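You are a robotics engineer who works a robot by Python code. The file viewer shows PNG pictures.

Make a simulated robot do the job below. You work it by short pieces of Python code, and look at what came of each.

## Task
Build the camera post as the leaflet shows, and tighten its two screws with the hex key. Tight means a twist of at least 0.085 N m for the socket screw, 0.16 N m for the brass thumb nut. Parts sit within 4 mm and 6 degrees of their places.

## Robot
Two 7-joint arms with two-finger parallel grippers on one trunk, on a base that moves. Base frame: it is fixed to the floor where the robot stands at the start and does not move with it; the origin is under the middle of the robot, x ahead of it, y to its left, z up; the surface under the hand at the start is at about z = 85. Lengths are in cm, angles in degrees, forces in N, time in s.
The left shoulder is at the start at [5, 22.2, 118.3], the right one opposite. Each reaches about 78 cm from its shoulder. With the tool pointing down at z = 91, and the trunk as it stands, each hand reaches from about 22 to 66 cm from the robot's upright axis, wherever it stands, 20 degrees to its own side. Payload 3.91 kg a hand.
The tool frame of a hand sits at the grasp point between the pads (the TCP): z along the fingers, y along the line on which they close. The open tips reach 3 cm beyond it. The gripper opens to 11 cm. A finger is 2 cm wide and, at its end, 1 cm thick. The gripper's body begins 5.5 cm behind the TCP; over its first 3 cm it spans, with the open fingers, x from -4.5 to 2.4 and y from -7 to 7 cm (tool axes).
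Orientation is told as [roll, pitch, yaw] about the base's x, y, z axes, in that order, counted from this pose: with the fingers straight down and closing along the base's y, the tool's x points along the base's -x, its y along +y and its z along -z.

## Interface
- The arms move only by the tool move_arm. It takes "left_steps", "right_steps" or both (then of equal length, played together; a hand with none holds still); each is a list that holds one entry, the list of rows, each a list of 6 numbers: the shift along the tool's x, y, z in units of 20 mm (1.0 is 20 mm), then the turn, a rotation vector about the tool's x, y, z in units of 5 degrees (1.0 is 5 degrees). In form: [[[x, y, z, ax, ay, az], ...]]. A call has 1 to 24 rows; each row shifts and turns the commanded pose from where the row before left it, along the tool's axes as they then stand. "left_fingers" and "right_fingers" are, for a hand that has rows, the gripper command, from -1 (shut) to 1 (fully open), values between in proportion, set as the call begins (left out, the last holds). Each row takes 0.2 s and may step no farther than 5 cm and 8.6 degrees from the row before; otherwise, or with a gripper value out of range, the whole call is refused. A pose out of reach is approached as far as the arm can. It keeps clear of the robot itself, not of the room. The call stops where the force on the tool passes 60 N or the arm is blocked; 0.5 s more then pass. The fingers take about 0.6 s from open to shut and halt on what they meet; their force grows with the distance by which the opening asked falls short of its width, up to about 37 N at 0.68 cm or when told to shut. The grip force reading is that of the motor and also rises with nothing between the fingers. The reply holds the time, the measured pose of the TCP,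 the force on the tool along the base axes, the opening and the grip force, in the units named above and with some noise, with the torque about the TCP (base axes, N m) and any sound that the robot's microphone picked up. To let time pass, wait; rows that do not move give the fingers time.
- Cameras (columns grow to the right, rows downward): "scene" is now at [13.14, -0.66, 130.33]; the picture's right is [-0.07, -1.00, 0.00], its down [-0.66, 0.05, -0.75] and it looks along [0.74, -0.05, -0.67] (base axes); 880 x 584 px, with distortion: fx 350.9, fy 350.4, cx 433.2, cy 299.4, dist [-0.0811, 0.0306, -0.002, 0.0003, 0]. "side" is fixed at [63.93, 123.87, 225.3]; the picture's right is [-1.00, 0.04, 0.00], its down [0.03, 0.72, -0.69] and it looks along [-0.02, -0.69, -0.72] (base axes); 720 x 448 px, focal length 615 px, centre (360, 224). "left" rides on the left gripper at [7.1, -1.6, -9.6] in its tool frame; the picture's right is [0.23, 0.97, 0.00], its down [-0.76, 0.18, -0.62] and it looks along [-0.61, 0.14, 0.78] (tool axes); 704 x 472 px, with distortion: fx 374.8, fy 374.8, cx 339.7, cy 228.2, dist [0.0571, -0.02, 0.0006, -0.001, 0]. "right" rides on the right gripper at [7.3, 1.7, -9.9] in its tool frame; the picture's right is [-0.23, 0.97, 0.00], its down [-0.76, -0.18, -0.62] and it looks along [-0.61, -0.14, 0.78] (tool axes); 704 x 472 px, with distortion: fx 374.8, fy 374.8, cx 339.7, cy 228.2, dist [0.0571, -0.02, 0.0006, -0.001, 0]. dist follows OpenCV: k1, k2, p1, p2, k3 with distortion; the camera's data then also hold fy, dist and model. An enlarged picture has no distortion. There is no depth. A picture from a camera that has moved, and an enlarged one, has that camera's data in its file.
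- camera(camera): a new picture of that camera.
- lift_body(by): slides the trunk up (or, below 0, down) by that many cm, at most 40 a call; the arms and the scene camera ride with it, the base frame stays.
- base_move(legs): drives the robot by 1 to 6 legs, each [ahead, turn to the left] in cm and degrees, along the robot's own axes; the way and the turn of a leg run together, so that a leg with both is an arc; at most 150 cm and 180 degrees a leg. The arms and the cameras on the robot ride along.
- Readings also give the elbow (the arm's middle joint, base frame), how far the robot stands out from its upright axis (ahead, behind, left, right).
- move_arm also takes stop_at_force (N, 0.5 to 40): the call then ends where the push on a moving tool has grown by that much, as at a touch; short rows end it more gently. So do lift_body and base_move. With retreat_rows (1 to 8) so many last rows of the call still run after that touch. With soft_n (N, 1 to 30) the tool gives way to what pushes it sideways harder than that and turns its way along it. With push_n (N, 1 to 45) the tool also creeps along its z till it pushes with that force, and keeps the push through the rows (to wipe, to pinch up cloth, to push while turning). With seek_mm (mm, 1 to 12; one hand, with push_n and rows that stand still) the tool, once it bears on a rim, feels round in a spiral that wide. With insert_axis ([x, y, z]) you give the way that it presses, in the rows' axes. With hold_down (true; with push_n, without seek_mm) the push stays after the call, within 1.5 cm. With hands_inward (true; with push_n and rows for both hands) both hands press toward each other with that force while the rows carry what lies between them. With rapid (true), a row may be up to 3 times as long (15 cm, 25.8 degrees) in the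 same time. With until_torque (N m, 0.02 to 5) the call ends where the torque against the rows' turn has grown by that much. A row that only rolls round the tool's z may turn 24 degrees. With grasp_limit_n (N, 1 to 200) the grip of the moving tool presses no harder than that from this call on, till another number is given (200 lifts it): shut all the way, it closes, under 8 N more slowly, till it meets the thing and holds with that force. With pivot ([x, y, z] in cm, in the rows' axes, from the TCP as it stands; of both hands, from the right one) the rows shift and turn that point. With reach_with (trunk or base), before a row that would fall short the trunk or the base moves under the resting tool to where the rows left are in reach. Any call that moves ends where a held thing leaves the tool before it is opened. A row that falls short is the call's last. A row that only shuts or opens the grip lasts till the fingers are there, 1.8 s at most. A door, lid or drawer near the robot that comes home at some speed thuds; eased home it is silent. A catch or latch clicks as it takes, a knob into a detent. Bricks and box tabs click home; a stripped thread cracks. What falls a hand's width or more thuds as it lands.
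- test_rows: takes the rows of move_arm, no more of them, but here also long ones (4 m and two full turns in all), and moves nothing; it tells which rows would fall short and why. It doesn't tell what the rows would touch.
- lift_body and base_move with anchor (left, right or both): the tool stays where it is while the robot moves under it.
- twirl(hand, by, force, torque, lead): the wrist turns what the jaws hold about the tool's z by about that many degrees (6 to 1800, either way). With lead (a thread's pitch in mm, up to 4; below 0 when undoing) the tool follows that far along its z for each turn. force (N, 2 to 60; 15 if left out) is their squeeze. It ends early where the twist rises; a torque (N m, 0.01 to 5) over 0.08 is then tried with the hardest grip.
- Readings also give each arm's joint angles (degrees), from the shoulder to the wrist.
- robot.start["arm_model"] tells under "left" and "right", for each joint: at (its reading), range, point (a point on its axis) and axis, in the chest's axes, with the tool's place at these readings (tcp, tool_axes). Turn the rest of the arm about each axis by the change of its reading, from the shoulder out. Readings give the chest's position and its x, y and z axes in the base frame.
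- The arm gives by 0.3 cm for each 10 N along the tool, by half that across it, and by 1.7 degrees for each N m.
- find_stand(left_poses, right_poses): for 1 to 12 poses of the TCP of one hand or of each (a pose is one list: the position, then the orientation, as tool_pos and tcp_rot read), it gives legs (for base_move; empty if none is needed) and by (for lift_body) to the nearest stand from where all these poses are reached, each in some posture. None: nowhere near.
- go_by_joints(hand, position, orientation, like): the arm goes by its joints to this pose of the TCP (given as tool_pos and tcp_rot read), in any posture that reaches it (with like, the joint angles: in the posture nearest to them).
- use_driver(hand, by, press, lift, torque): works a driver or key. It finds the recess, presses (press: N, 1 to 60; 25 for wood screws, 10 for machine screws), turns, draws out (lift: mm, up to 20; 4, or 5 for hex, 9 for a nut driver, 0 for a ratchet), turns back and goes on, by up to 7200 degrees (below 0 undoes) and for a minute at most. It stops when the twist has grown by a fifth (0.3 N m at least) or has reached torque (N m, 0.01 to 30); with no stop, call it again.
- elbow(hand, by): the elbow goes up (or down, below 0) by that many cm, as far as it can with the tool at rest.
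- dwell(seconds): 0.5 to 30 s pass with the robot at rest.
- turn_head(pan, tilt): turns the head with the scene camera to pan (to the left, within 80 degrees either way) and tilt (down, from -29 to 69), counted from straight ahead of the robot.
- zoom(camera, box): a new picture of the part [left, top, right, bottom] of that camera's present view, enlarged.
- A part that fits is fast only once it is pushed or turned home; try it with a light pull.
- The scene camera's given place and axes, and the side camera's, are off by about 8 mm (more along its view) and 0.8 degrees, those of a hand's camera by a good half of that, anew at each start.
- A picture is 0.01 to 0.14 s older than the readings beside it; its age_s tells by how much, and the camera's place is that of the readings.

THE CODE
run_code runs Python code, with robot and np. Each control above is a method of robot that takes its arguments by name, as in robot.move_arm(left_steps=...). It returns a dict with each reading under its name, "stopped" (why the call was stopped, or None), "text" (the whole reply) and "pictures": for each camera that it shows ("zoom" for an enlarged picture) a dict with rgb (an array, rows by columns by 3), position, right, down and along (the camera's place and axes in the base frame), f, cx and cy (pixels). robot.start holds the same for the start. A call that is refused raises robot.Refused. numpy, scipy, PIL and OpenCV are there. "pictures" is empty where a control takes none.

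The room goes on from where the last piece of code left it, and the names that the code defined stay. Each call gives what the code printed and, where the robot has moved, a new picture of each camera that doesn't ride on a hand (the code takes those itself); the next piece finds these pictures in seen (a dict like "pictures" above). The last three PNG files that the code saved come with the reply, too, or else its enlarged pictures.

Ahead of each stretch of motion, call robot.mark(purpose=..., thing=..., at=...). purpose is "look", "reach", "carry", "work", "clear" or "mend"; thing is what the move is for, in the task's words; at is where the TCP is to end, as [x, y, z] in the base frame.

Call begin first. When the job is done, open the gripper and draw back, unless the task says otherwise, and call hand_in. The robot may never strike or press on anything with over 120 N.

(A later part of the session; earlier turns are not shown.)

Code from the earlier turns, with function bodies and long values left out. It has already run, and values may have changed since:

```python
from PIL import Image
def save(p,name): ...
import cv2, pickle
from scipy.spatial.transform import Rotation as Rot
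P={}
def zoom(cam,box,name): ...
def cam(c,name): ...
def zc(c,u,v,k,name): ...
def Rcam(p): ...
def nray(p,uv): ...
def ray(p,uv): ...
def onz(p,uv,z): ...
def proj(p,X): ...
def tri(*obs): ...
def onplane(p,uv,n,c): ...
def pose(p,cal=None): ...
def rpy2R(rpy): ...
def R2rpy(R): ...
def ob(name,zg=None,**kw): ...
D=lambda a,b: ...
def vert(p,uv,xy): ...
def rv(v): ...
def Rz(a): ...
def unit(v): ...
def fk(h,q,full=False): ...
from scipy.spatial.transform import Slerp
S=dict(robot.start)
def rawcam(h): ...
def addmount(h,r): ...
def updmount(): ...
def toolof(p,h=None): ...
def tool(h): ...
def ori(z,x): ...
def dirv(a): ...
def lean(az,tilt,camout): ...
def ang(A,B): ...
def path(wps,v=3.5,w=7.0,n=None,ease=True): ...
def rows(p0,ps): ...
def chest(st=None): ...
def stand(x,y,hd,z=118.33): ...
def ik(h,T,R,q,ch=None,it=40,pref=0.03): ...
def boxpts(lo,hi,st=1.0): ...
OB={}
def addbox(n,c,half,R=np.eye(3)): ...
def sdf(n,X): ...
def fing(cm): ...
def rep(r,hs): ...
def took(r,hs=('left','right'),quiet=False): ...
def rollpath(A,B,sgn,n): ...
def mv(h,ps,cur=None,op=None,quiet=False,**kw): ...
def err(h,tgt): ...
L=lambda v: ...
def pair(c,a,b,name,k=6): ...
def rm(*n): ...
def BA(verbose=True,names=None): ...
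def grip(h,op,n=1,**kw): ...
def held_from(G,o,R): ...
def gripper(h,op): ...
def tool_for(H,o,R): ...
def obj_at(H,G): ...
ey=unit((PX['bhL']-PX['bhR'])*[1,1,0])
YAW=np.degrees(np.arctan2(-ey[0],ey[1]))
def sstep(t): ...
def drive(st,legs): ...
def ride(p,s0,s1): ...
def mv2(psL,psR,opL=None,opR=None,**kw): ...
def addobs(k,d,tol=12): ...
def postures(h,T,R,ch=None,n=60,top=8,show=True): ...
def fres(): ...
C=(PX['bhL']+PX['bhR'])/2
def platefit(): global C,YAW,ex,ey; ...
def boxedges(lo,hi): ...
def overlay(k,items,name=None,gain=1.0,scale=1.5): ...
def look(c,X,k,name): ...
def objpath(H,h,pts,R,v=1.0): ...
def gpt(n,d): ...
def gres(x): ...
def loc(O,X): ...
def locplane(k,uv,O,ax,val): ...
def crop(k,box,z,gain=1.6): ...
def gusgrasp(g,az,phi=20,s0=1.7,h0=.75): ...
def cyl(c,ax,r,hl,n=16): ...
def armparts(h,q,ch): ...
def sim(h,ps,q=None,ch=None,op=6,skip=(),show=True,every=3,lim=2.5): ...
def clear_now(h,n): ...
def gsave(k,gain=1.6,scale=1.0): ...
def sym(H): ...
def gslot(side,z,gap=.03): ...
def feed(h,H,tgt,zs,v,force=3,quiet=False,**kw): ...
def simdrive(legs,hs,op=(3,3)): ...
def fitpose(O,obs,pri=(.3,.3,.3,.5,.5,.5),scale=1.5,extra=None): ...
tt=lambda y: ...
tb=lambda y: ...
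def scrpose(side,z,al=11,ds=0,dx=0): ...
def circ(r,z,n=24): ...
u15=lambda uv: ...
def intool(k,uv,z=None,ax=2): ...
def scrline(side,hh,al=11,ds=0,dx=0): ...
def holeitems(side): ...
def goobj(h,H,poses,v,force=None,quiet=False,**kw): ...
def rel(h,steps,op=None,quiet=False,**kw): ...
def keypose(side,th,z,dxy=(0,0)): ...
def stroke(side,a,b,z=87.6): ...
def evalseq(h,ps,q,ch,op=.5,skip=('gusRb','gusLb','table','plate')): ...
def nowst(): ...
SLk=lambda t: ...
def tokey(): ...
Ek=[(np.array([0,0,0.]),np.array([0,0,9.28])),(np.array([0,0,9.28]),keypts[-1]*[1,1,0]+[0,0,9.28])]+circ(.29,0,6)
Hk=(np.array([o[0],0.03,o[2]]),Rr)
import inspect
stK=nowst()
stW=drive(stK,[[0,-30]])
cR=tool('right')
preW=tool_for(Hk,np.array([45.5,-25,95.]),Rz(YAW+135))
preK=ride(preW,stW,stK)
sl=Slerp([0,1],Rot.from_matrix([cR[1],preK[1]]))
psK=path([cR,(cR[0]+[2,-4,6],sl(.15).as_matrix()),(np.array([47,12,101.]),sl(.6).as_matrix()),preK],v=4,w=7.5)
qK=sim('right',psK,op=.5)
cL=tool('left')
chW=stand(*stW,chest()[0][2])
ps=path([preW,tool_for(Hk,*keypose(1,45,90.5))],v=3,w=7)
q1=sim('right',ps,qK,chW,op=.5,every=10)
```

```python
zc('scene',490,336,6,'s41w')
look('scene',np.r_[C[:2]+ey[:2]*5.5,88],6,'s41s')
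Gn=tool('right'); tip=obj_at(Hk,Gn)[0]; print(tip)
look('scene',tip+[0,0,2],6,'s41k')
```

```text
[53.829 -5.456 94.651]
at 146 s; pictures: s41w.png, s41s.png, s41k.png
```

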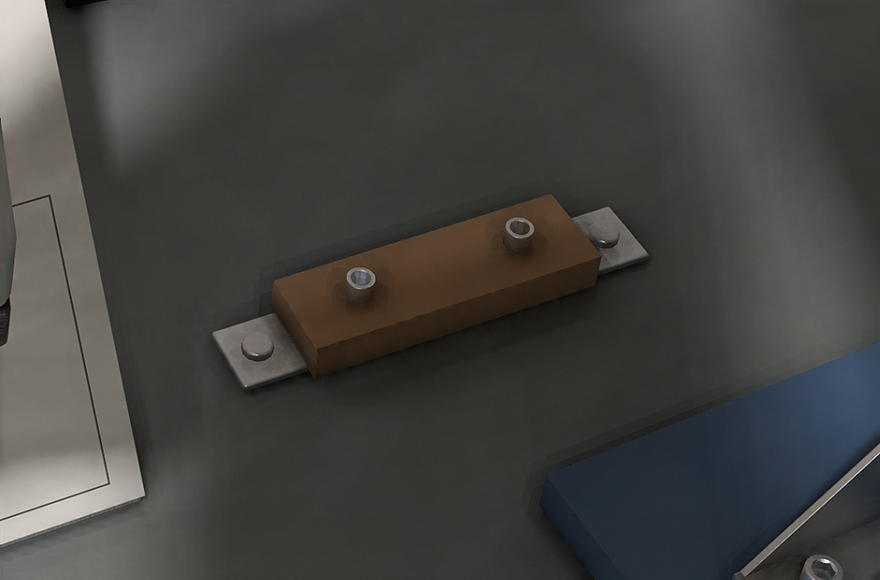

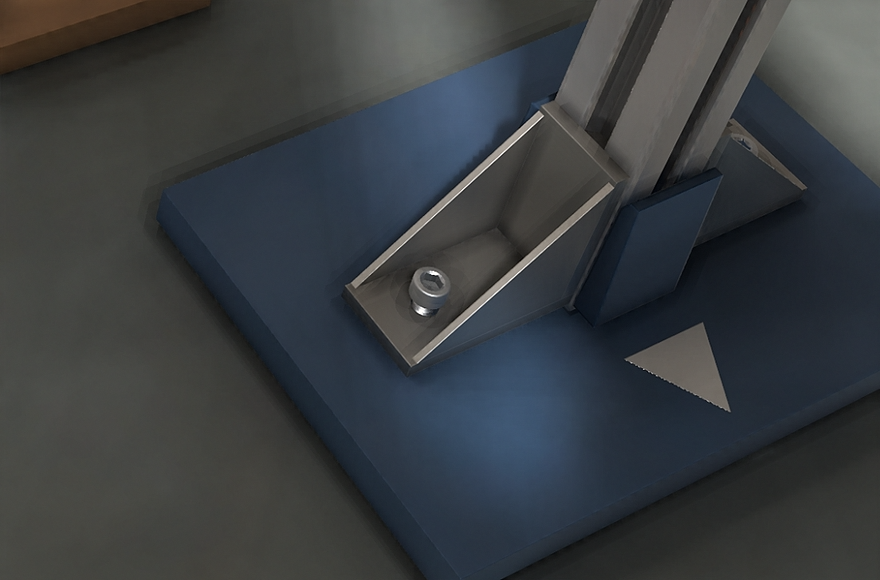

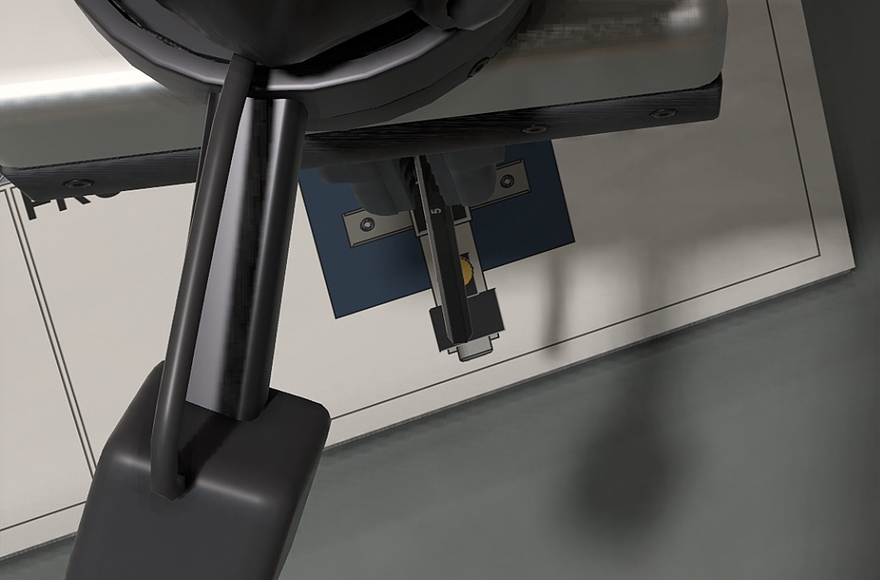

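```python
print(list(P.keys()))
print(OB['wood'])
```

```text
['s0', 'l0', 'r0', 'd0', 's_post', 's_slv', 's_base', 'r_base', 'l_post', 'r_scr', 'r_gus', 's_gusL', 's_key', 'd_rob', 'd_rob2', 's_under', 'd_cam', 'd_leaf', 'd_back', 'd_grip', 's_grip', 'l_key', 's_scr', 'l_scr', 'r_slv', 's_leaf', 'l_leaf', 'r_post', 'd_base', 'd_post', 'd_key', 's_gusR', 's_car', 'd_gusR', 'd_gusL', 's_cap', 's_cam', 'd_hip', 'd_knee', 'l1', 's_leafall', 's_leaf34', 's_leaf78', 'l1_post', 'l1_leaf', 'l1_slv', 's_leafB', 'l1_fa', 'l1_fb', 'r1_fa', 'r1_fb', 'l2', 'r2', 's2', 's2_post', 'd2_post', 'l3', 'l3_post', 'r2_base', 'r2_scr', 'r3', 'l4', 'l4_key', 'r3_base', 'r3_slv', 'r4', 'l5', 's4_base', 's4_post', 'r4_post', 'r5', 'r6', 's6_post', 's7', 'r7', 's8', 's9_gR', 's9_gL', 'r9', 'r10', 'l10', 'r11', 'l11', 'r11z', 'l11z', 'r12z', 'l12z', 's13', 'd13', 'r13', 's14', 'r15', 's15', 'r16', 'r17', 's17', 's18', 'l18', 'l19', 's19', 'l20', 's20', 'l21', 'l22', 's22', 'l23', 's23', 'l24', 's24', 'l25', 'l26', 's27', 'r27', 'r28', 'r29', 's29', 'r30', 'r31', 'r32', 'r33', 'd33', 'r34', 'd34', 'r35', 'r36', 'd36', 'r36t', 's40', 'd40', 'r40', 'r41', 's41w', 's41s', 's41k']
(array([ 62.3 , -29.15,  86.3 ]), array([1.5, 5. , 1.3]), array([[1., 0., 0.],
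       [0., 1., 0.],
       [0., 0., 1.]]))
at 146 s; pictures: none, as the robot has not moved
```

```python
save(P['r_scr'],'a1.png'); save(P['s_leaf34'],'a2.png'); save(P['s_leafall'],'a3.png')
```

```text
at 146 s; pictures: a1.png, a2.png, a3.png
```

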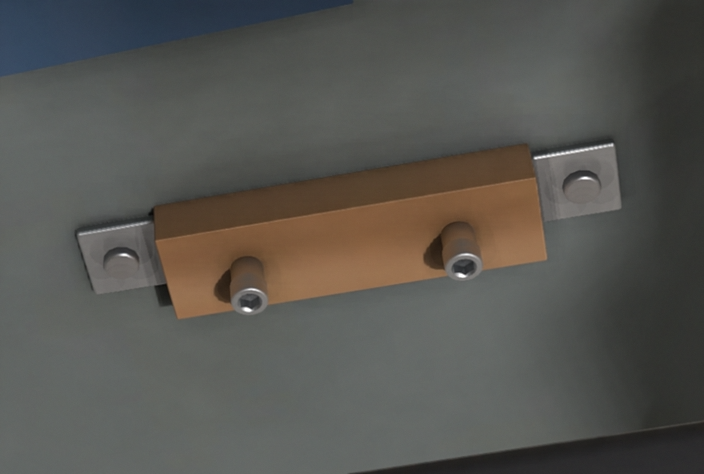

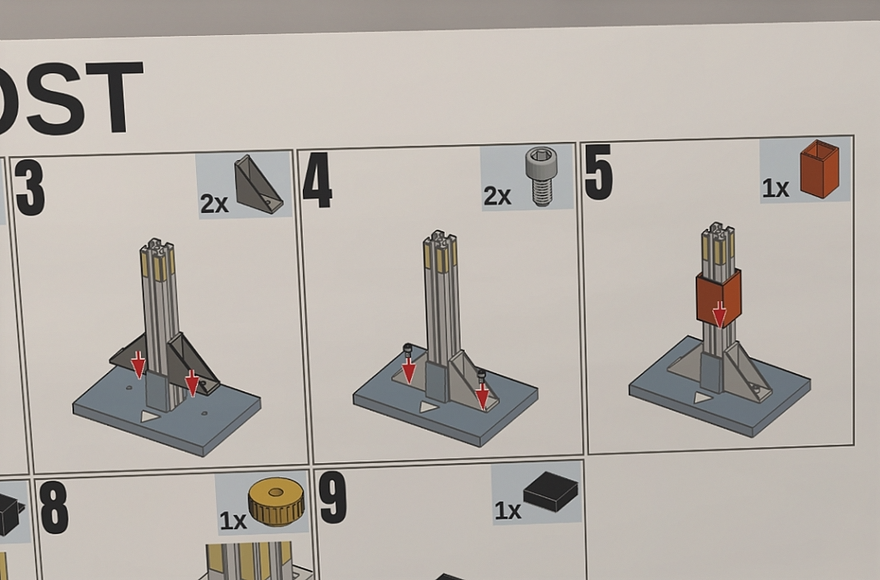

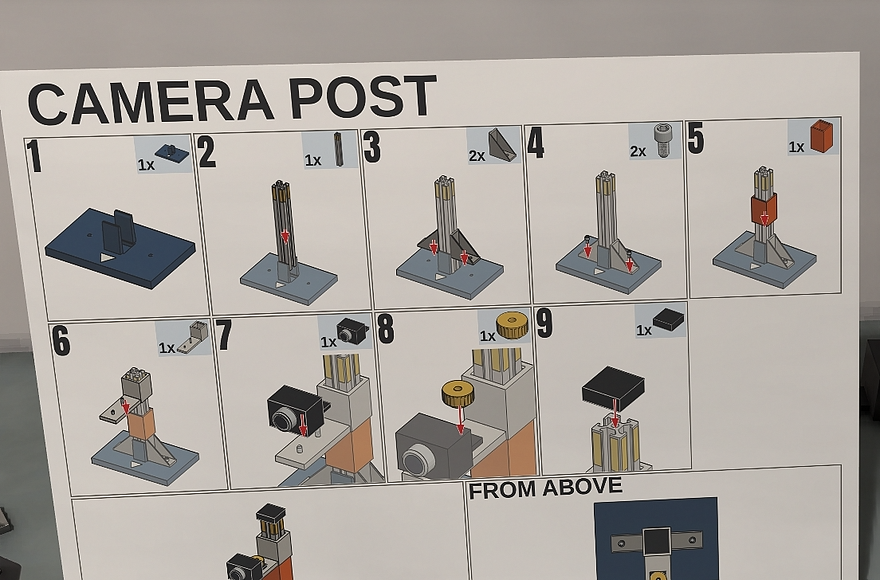

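```python
def sheet(names,fn,w=440):
    ims=[]
    for n in names:
        im=P[n]['rgb']; im=np.clip(255*(im/255.)**(1/1.3),0,255).astype(np.uint8)
        im=cv2.resize(im,(w,int(w*.667)),interpolation=cv2.INTER_AREA).copy(); cv2.putText(im,n,(5,20),0,.7,(255,0,0),2); ims.append(im)
    while len(ims)%3: ims.append(np.zeros_like(ims[0]))
    Image.fromarray(np.vstack([np.hstack(ims[i:i+3]) for i in range(0,len(ims),3)])).save(fn)
sheet(['s0','s_scr','l_scr','r2_scr','s13','s14','r15','s15','r16'],'a1.png')
sheet(['r17','s17','s18','l18','l19','s19','l20','s20','l21'],'a2.png')
sheet(['l22','s22','l23','s23','l24','s24','l25','l26','s27','r27','r28','r29','s29','r30','r31'],'a3.png')
```

```text
at 146 s; pictures: a1.png, a2.png, a3.png
```

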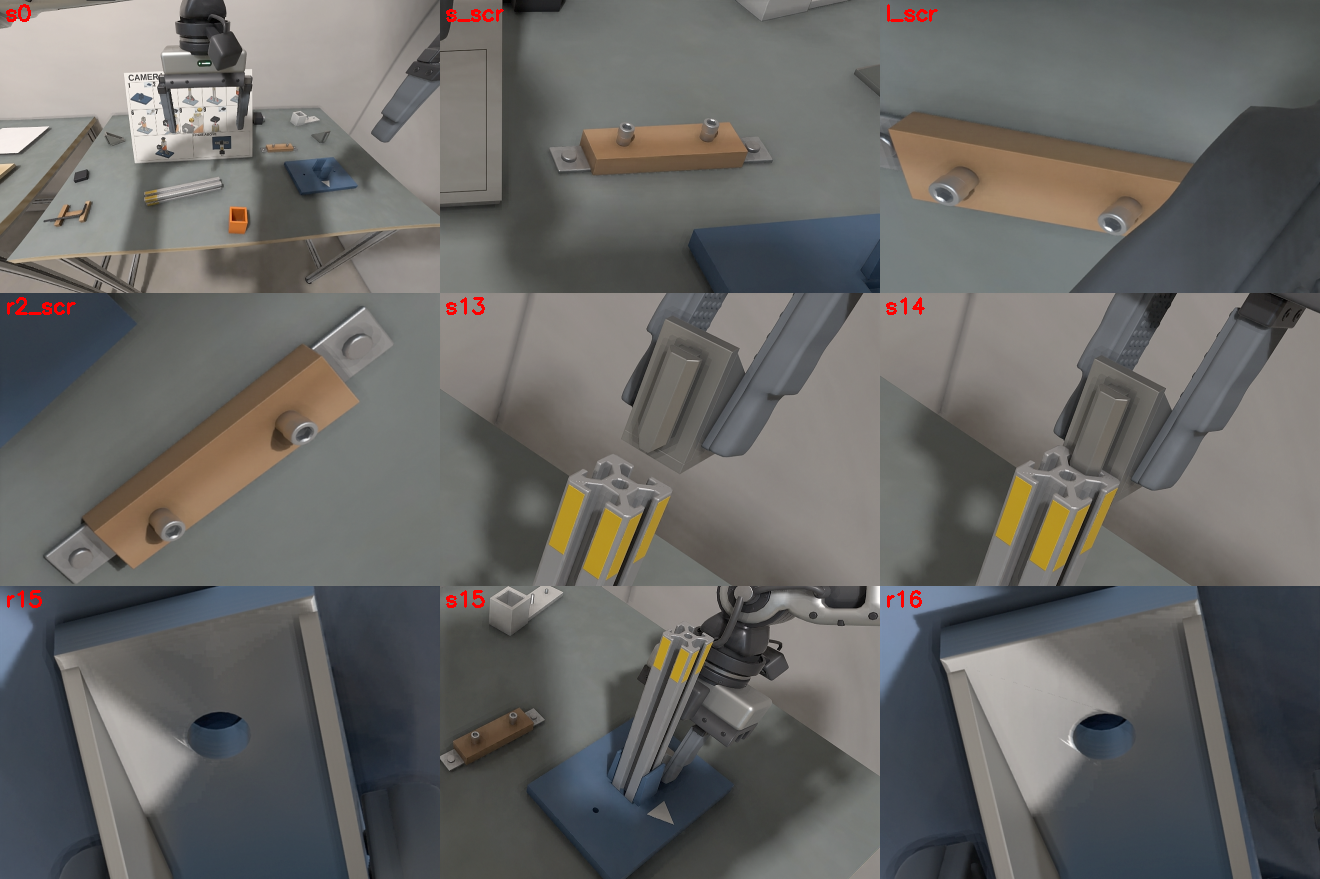

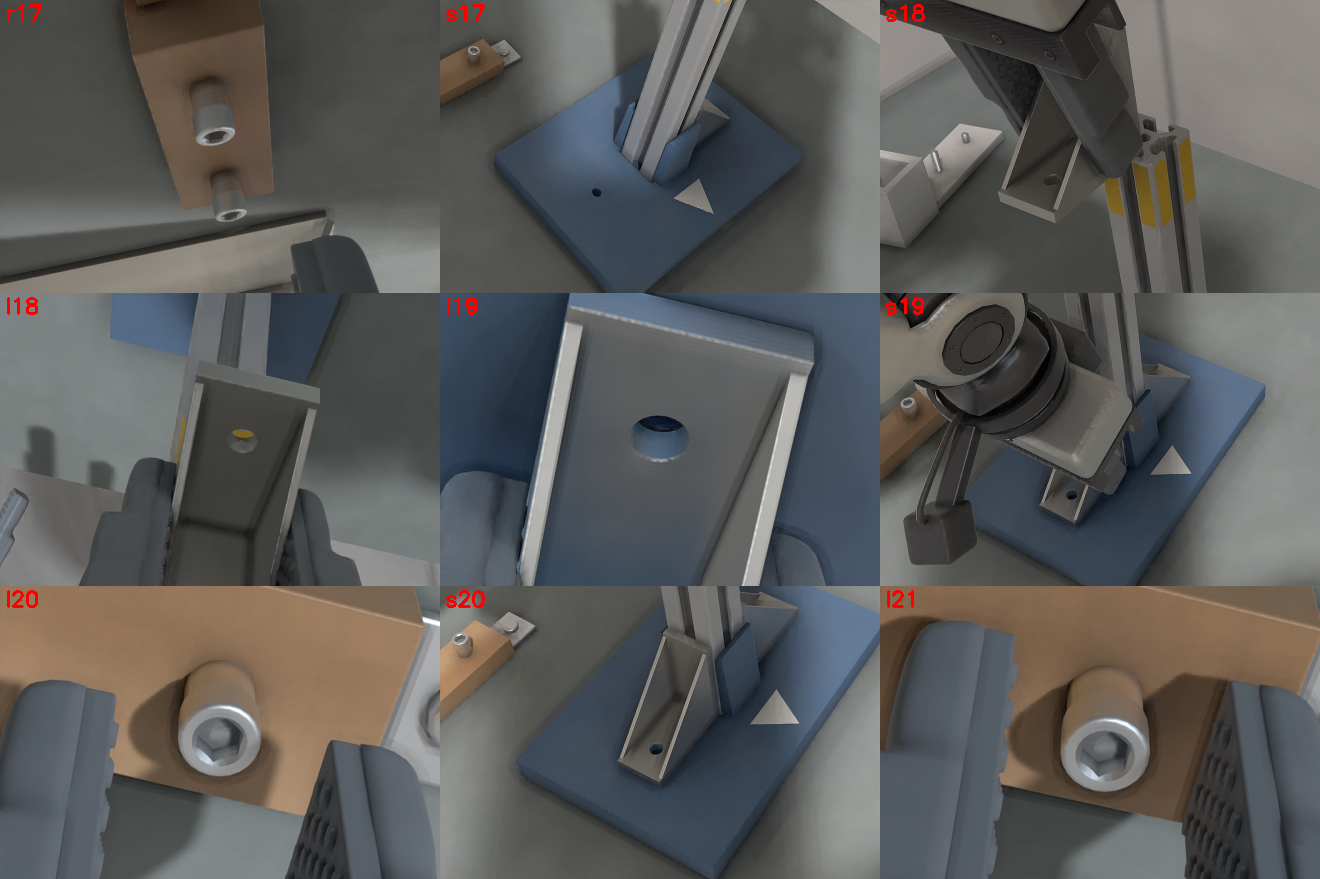

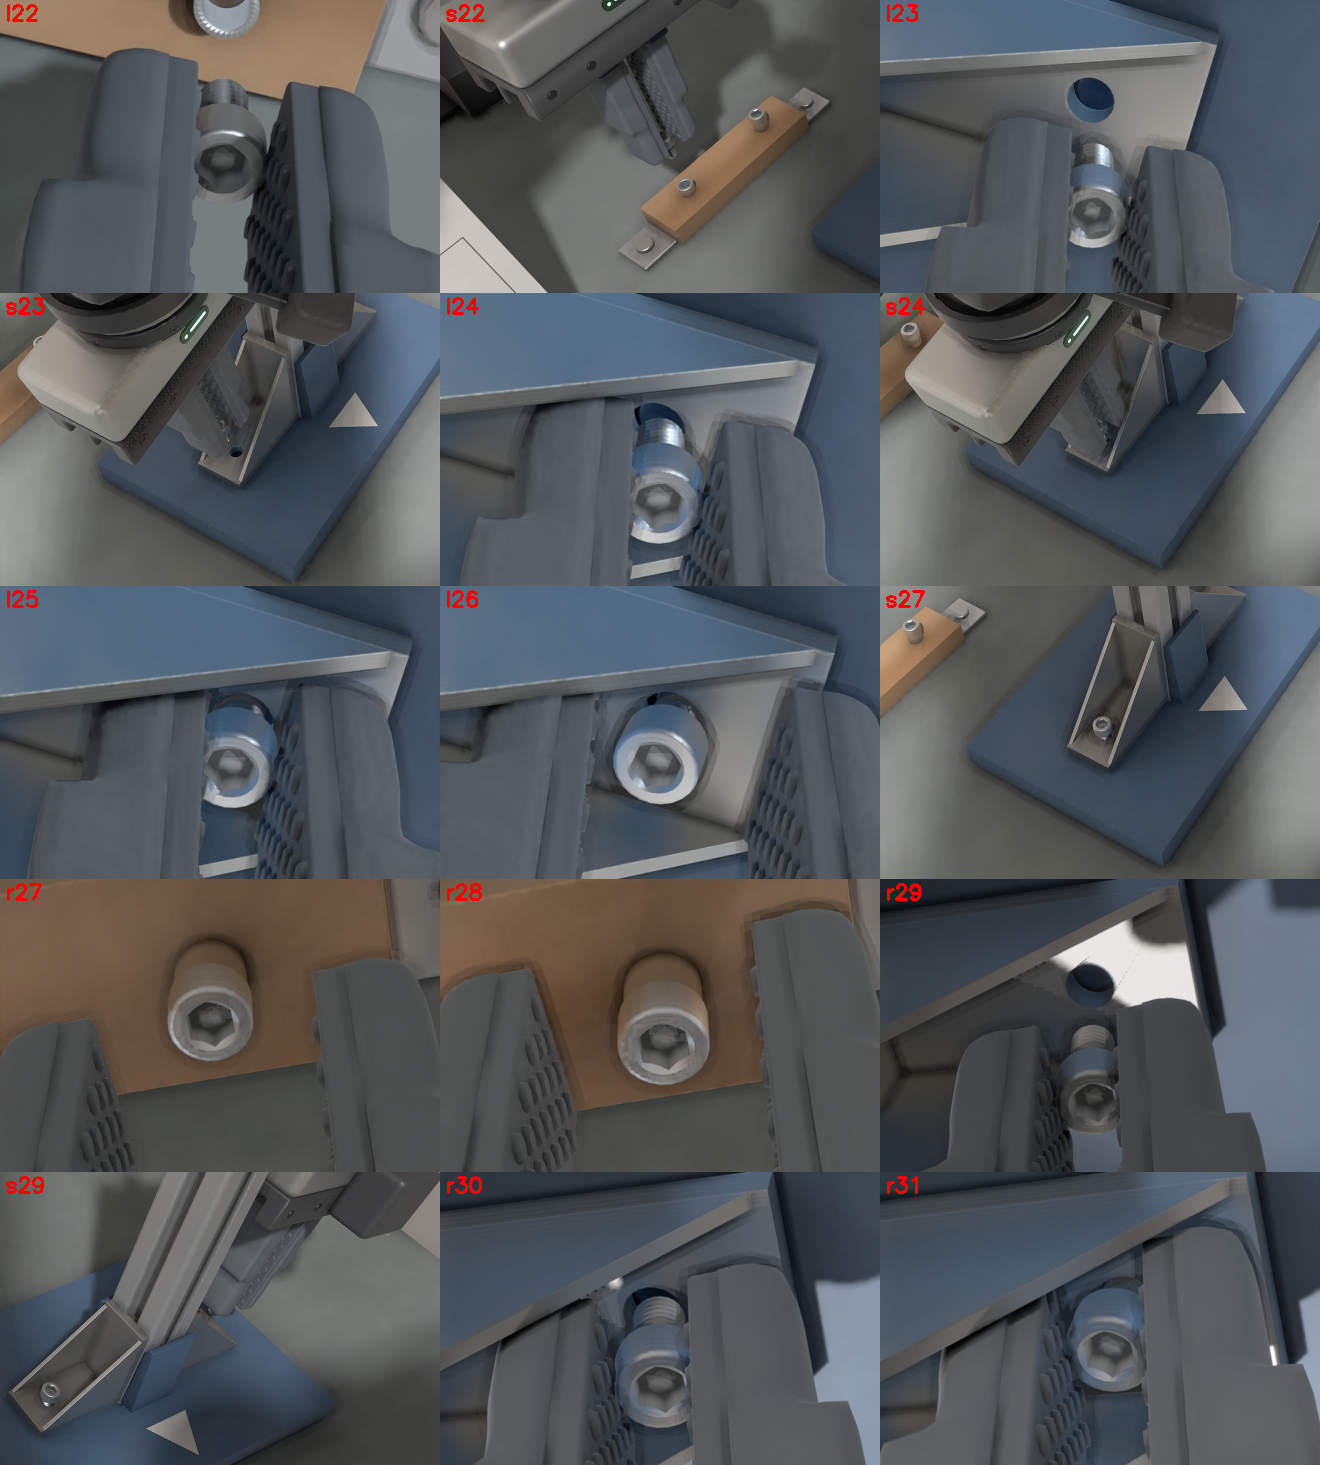

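```python
print(Ek)
look('side',tip+[0,0,7],8,'d41k')
O=obj_at(Hk,Gn)
Ekey=[(np.array([0,0,0.]),np.array([0,0,9.]))]
overlay('d41k',[(O,Ekey,(255,0,0)),(Gn,[(np.array([-1,1.2,3.]),np.array([1,1.2,3.])),(np.array([-1,1.2,3.]),np.array([-1,1.2,0.])),(np.array([1,1.2,3.]),np.array([1,1.2,0.]))],(0,255,0))],gain=1.5)
```

```text
[(array([0., 0., 0.]), array([0.  , 0.  , 9.28])), (array([0.  , 0.  , 9.28]), array([ 0.  , -3.4 ,  9.28])), (array([0.29, 0.  , 0.  ]), array([0.145, 0.251, 0.   ])), (array([0.145, 0.251, 0.   ]), array([-0.145,  0.251,  0.   ])), (array([-0.145,  0.251,  0.   ]), array([-0.29,  0.  ,  0.  ])), (array([-0.29,  0.  ,  0.  ]), array([-0.145, -0.251,  0.   ])), (array([-0.145, -0.251,  0.   ]), array([ 0.145, -0.251,  0.   ])), (array([ 0.145, -0.251,  0.   ]), array([ 0.29, -0.  ,  0.  ]))]
at 146 s; pictures: d41k_o.png
```

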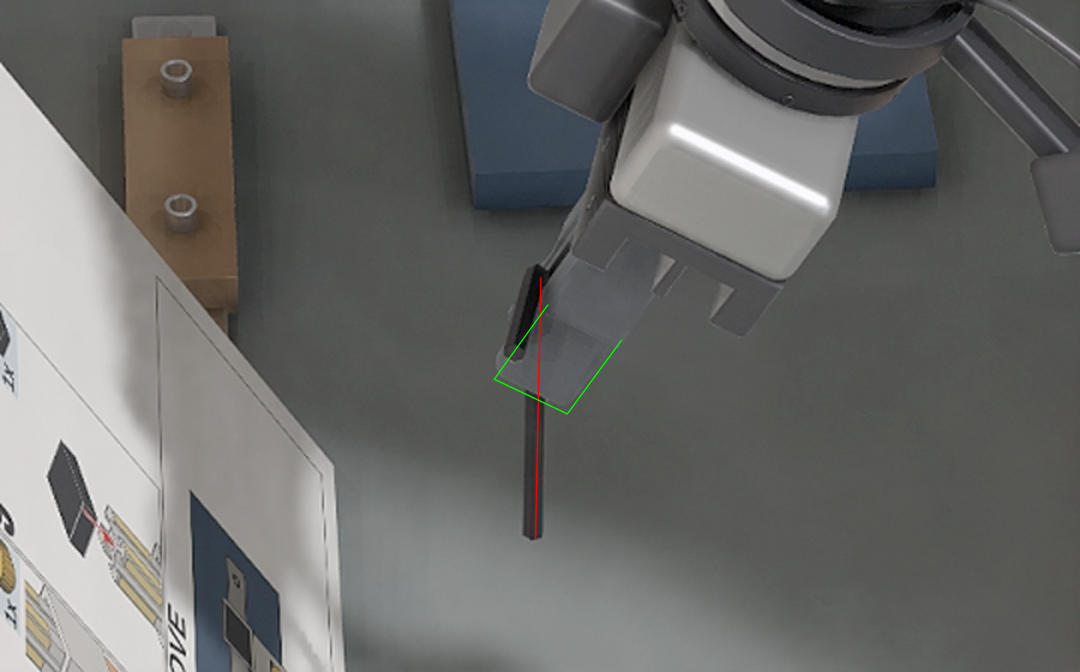

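```python
th0=45
tgt=tool_for(Hk,*keypose(1,th0,89.3))
robot.mark(purpose='carry',thing='hex key',at=L(tgt[0]))
r=took(robot.base_move(legs=[[0,-30]]))
cur=tool('right'); print(nowst(), obj_at(Hk,cur)[0])
ps=path([cur,tool_for(Hk,*keypose(1,th0,92.5,dxy=(-.3,1.0))),tgt],v=2.5,w=5)
sim('right',ps,op=.5,every=10)
```

```text
left pos [52.85, 28.65, 108.1] F [-0.3, -0.9, -0.1] M [0.01, -0.01, 0.0] open 1.98 grip 0.1 q [92.9, 100.0, -82.4, 128.0, 96.0, -98.5, 48.8] elb [32.55, 48.41, 122.59]
right pos [44.53, -24.04, 103.48] F [-0.3, 0.4, 0.7] M [-0.04, -0.05, 0.01] open 0.43 grip 37.0 q [127.0, 21.8, -131.0, 129.1, -100.1, 63.7, -53.4] elb [28.96, -39.17, 138.65]
t 148.3 stopped None chest [13.22, 0.4, 122.4] {'stops so far': 1}
[ 13.22    0.4   -19.859] [ 45.523 -24.943  94.654]
0 [ 45.  -25.5 103.4] [ 127.   25. -132.  129. -101.   64.  -56.] elb [ 28. -40. 138.] err 0.00
5 [ 46.8 -31.2  98.1] [ 114.   35. -133.  123. -115.   65.  -64.] elb [ 27. -45. 131.] err 0.00
close: {('held', 'gusL'): (1.57, 5), ('block', 'post'): (2.33, 5), ('held', 'gusLb'): (0.2, 5), ('fing', 'post'): (2.45, 5)} joint margin (13, 3, 2)
at 148 s; pictures: scene, side
```

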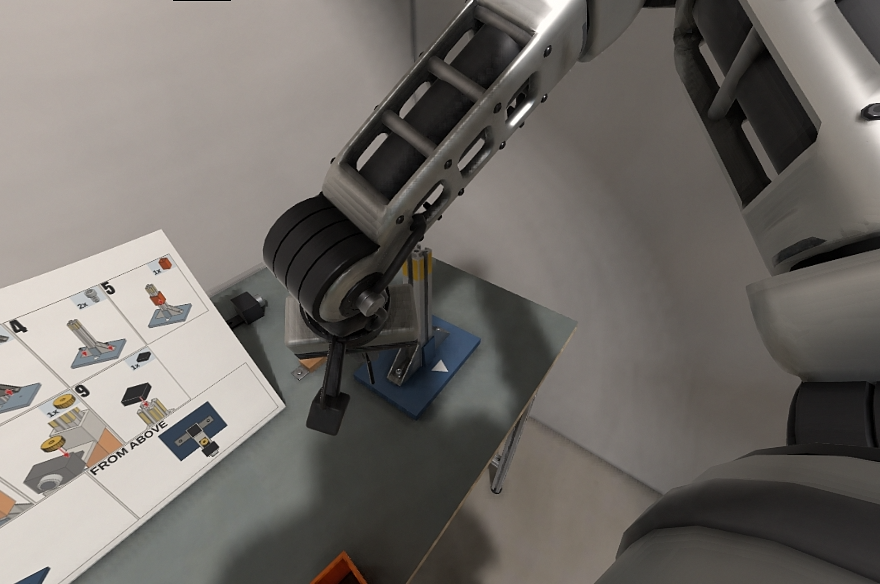

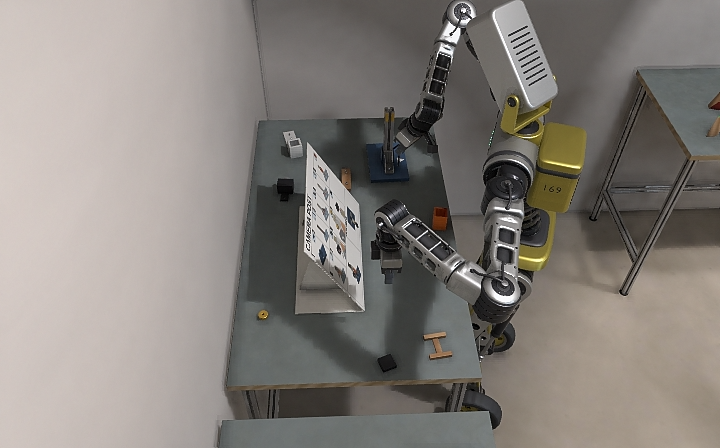

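```python
SL=np.r_[C[:2]+ey[:2]*5.5,88.1]; SR=np.r_[C[:2]-ey[:2]*5.5,88.1]
look('right',SL,10,'r42s'); look('scene',SL,14,'s42s')
print(proj(P['r42s'],SL),proj(P['s42s'],SL))
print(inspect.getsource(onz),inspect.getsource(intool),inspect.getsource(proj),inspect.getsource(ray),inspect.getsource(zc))
```

```text
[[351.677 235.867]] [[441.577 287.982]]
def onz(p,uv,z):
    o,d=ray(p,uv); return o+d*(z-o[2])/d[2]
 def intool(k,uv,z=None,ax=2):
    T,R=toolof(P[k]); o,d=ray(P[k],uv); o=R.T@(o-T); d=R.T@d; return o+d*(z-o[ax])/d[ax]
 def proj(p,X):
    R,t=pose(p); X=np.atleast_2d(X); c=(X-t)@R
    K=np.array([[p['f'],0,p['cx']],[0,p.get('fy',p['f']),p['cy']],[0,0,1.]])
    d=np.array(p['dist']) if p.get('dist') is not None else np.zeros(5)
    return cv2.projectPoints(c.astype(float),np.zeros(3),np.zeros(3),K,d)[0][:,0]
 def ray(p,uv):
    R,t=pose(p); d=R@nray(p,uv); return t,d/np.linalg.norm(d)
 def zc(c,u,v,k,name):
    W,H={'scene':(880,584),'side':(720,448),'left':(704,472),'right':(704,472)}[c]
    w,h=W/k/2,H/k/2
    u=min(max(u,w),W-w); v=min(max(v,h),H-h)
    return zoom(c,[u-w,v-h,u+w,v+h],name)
at 148 s; pictures: r42s.png, s42s.png
```

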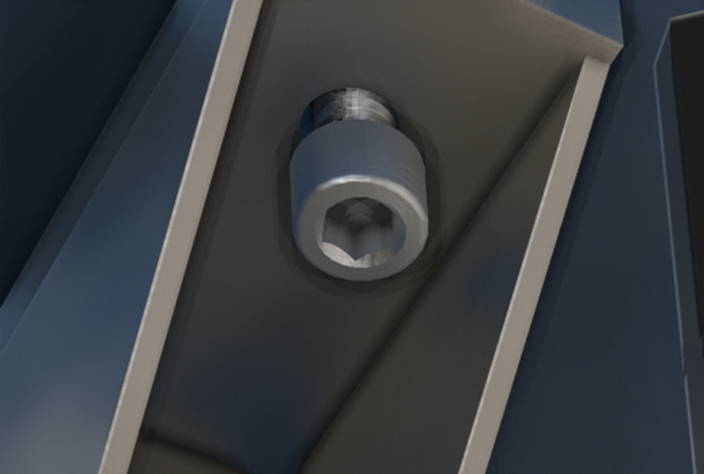

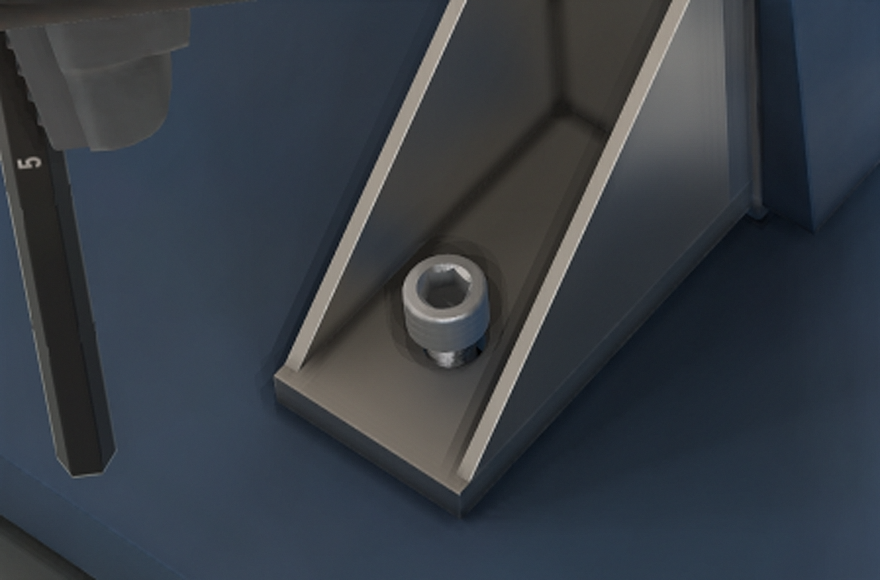

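```python
def rect(k,c,half=.8,n=480,gain=1.6,hexa=None,dc=(0,0),af=.5):
    g=np.linspace(-half,half,n); X,Y=np.meshgrid(g,-g); pts=np.c_[c[0]+X.ravel(),c[1]+Y.ravel(),np.full(n*n,c[2])]
    uv=proj(P[k],pts).reshape(n,n,2).astype(np.float32); im=cv2.remap(P[k]['rgb'],uv[...,0],uv[...,1],cv2.INTER_CUBIC)
    im=np.clip(255*(im/255.)**(1/gain),0,255).astype(np.uint8).copy()
    f=lambda p:(int(round((p[0]+half)/(2*half)*(n-1)*16)),int(round((half-p[1])/(2*half)*(n-1)*16)))
    if hexa is not None:
        h=[np.array(dc)+af/np.sqrt(3)*dirv(hexa+60*i)[:2] for i in range(7)]
        cv2.polylines(im,[np.array([f(p) for p in h])],False,(255,0,0),1,cv2.LINE_AA,4)
        cv2.polylines(im,[np.array([f(np.array(dc)+.5*dirv(a)[:2]) for a in range(0,361,6)])],False,(0,255,0),1,cv2.LINE_AA,4)
    return im
c1=onz(P['r42s'],(361,231),88.1); c2=onz(P['s42s'],(444,284),88.1); print(c1,c2,SL)
Image.fromarray(np.hstack([rect('r42s',c1,hexa=0),rect('s42s',c2,hexa=0)])).save('a1.png')
for uv in [(357,258),(393,246),(322,240)]: d=onz(P['r42s'],uv,88.05)-c1; print(d.round(2),np.degrees(np.arctan2(d[1],d[0])))
```

```text
[ 47.745 -31.939  88.1  ] [ 47.724 -32.072  88.1  ] [ 47.709 -32.012  88.1  ]
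[ 0.12 -0.28 -0.05] -66.24118694621852
[ 0.29 -0.05 -0.05] -8.893523289166696
[-0.18 -0.25 -0.05] -125.18547363737905
at 148 s; pictures: a1.png
```

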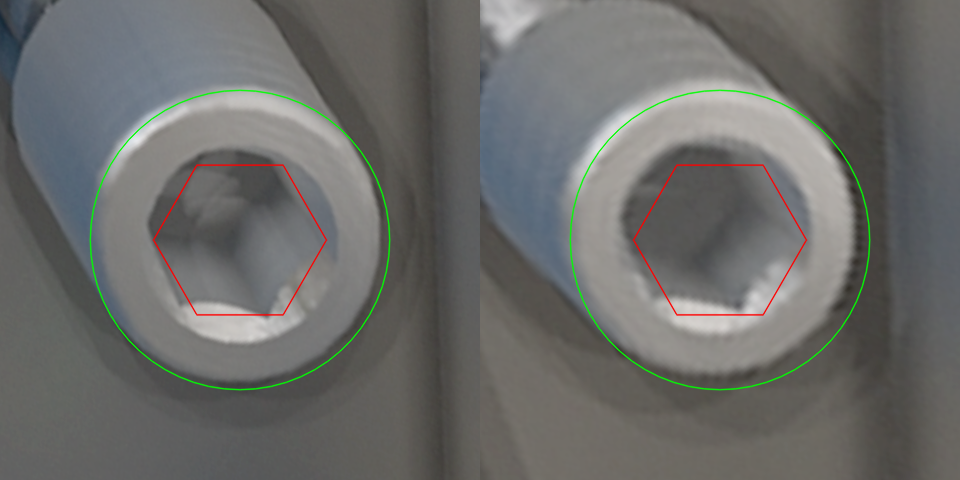

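```python
def keypt(k,uv,zk=0,H=None):
    H=H or Hk; T,R=toolof(P[k]); o,d=ray(P[k],uv); o=H[1].T@(R.T@(o-T)-H[0]); d=H[1].T@R.T@d; return o+d*(zk-o[2])/d[2]
pp=np.array([keypt('r36t',uv) for uv in [(326,199),(286,206),(367,191),(296,174),(338,165)]]); print(pp.round(3))
print(np.degrees(np.arctan2(*(pp[2]-pp[1])[[1,0]])),np.degrees(np.arctan2(*(pp[4]-pp[3])[[1,0]])))
th0=50
cur=tool('right'); tgt=tool_for(Hk,*keypose(1,th0,88.65,dxy=(.02,.02)))
ps=path([cur,tool_for(Hk,*keypose(1,th0,91.5,dxy=(-.2,.6))),tgt],v=2.2,w=5)
q=sim('right',ps,op=.5,every=10,skip=('plate',))
robot.mark(purpose='carry',thing='hex key',at=L(tgt[0]))
r=mv('right',ps,cur,stop_at_force=None) if False else mv('right',ps,cur)
print(err('right',tgt))
zoom('right',[275,40,395,120],'r43'); look('side',SL+[0,0,1],14,'d43'); look('scene',SL+[0,0,.5],14,'s43')
```

```text
[[-0.005 -0.01   0.   ]
 [ 0.017  0.268 -0.   ]
 [-0.021 -0.296  0.   ]
 [ 0.255  0.139 -0.   ]
 [ 0.245 -0.153  0.   ]]
-93.87809224500266 -92.00757272150292
0 [ 45.  -25.3 103.4] [ 127.   24. -132.  129. -101.   64.  -56.] elb [ 28. -40. 138.] err 0.00
6 [ 46.7 -31.2  97.5] [ 112.   38. -133.  124. -118.   63.  -68.] elb [ 26. -46. 130.] err 0.00
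close: {('held', 'gusL'): (1.59, 6), ('held', 'gusLb'): (-0.45, 6), ('block', 'post'): (2.23, 6), ('fing', 'post'): (2.45, 6)} joint margin (13, 3, 2)
right pos [46.71, -31.18, 97.4] F [-0.5, 0.6, -0.4] M [-0.01, -0.01, -0.01] open 0.43 grip 37.3 q [106.9, 41.0, -126.2, 123.4, -119.7, 67.9, -71.1] elb [25.69, -46.99, 127.91]
t 149.9 stopped None chest [13.04, 0.52, 122.31] {"right joints allow a turn about the tool's z of": [290.0, -110.0], 'stops so far': 1}
(array([-0.05,  0.12, -0.01]), array([ 0.07,  0.07, -0.03]))
at 150 s; pictures: scene, side, r43.png, d43.png, s43.png
```

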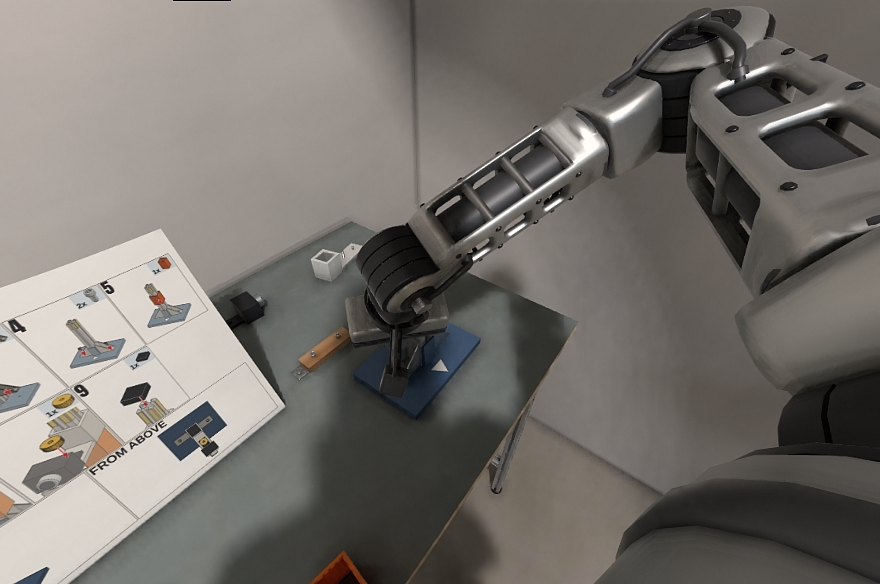

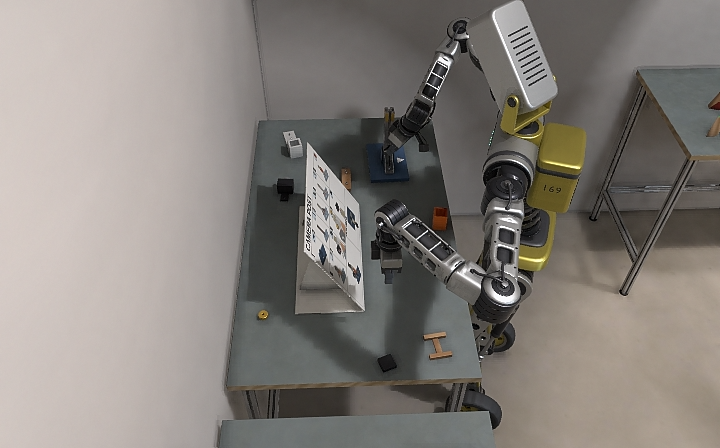

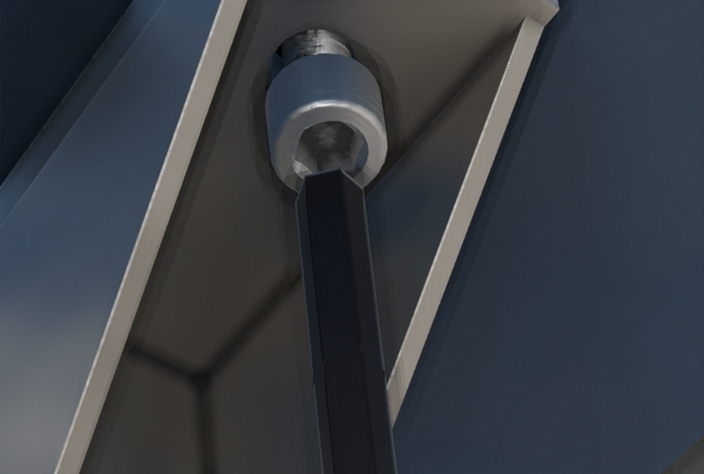

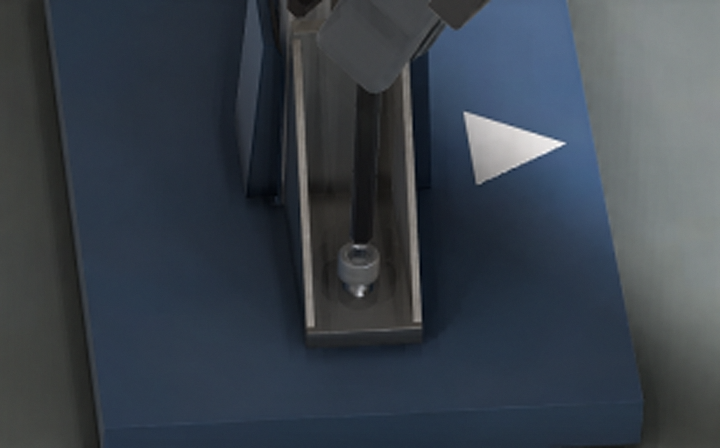

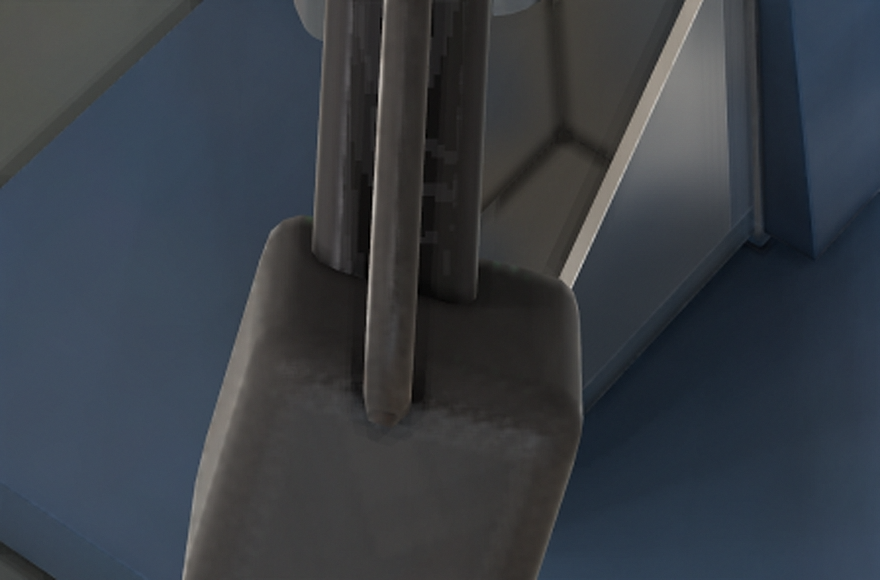

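```python
def reloff(obs,X):
    "obs: list of (pic, uv_a, uv_b): 3D offset a-b near X"
    A=[];b=[]
    for k,a,c in obs:
        J=np.array([(proj(P[k],X+e*.1)[0]-proj(P[k],X-e*.1)[0])/.2 for e in np.eye(3)]).T
        A.append(J); b.append(np.array(a,float)-c)
    A=np.vstack(A); b=np.concatenate(b); x=np.linalg.lstsq(A,b,rcond=None)[0]; return x,(A@x-b)
def big(k,box,name,s=4,gain=1.8):
    im=P[k]['rgb'][box[1]:box[3],box[0]:box[2]]; im=np.clip(255*(im/255.)**(1/gain),0,255).astype(np.uint8)
    Image.fromarray(cv2.resize(im,None,fx=s,fy=s,interpolation=cv2.INTER_CUBIC)).save(name+'.png')
big('r43',[230,70,430,250],'a1'); big('d43',[320,200,400,300],'a2',s=8)
```

```text
at 150 s; pictures: a1.png, a2.png
```

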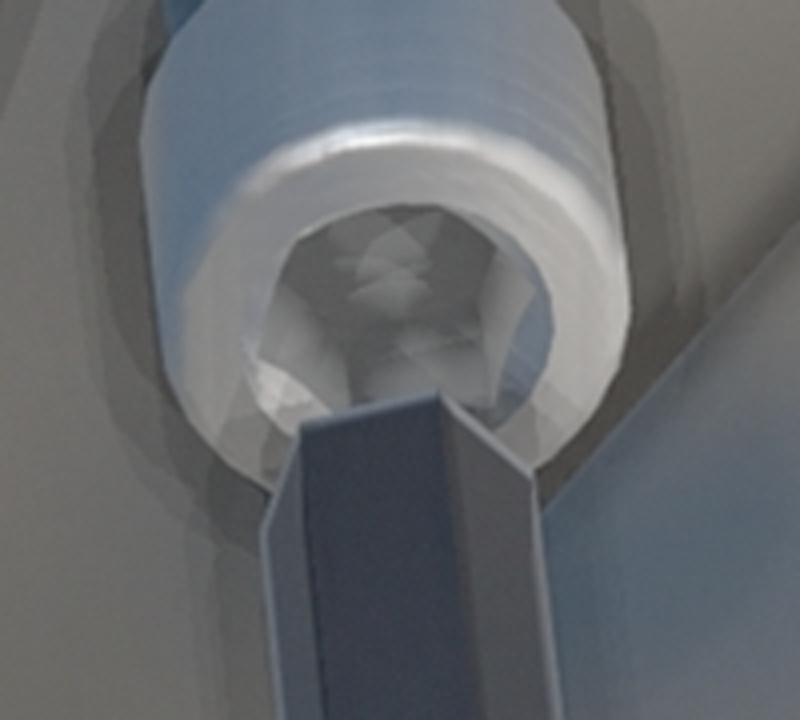

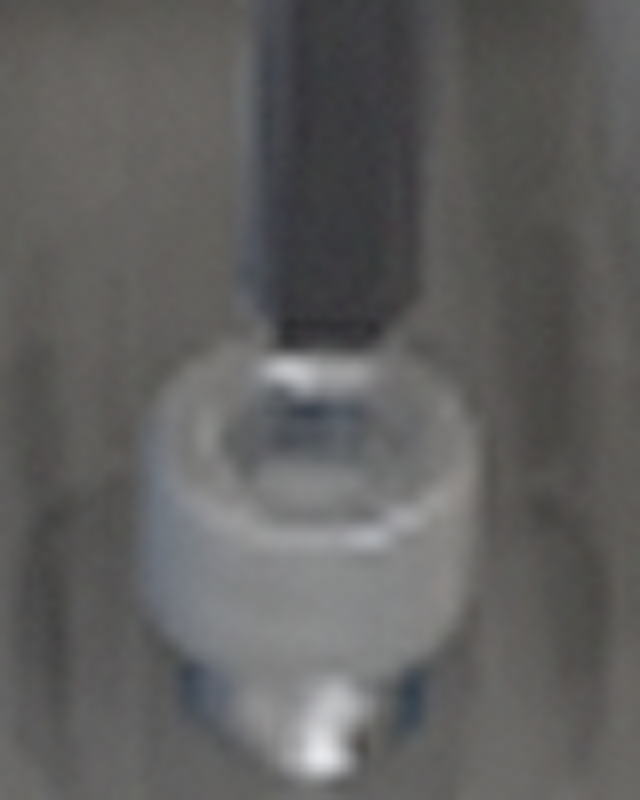

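```python
x,res=reloff([('r43',(329.0,195.0),(329.25,151.1)),('d43',(360.8,235.8),(358.9,254.6))],SL); print(x,res)
G43=toolof(P['r43']); O=obj_at(Hk,G43); print(O, O[1].T@x)
print(keypt('r43',(329,195)), keypt('r43',(329.25,151.1),-x[2]))
Image.fromarray(rect('r43',onz(P['r43'],(329.25,151.1),88.1),hexa=-8)).save('a1.png')
```

```text
[-0.043 -0.02   0.546] [0.01  0.398 0.603 1.08 ]
(array([ 47.666, -31.866,  88.635]), array([[-0.787, -0.617,  0.001],
       [ 0.617, -0.787, -0.001],
       [ 0.002, -0.   ,  1.   ]])) [0.023 0.042 0.546]
[ 0.01  -0.002 -0.   ] [-0.024 -0.044 -0.546]
at 150 s; pictures: a1.png
```

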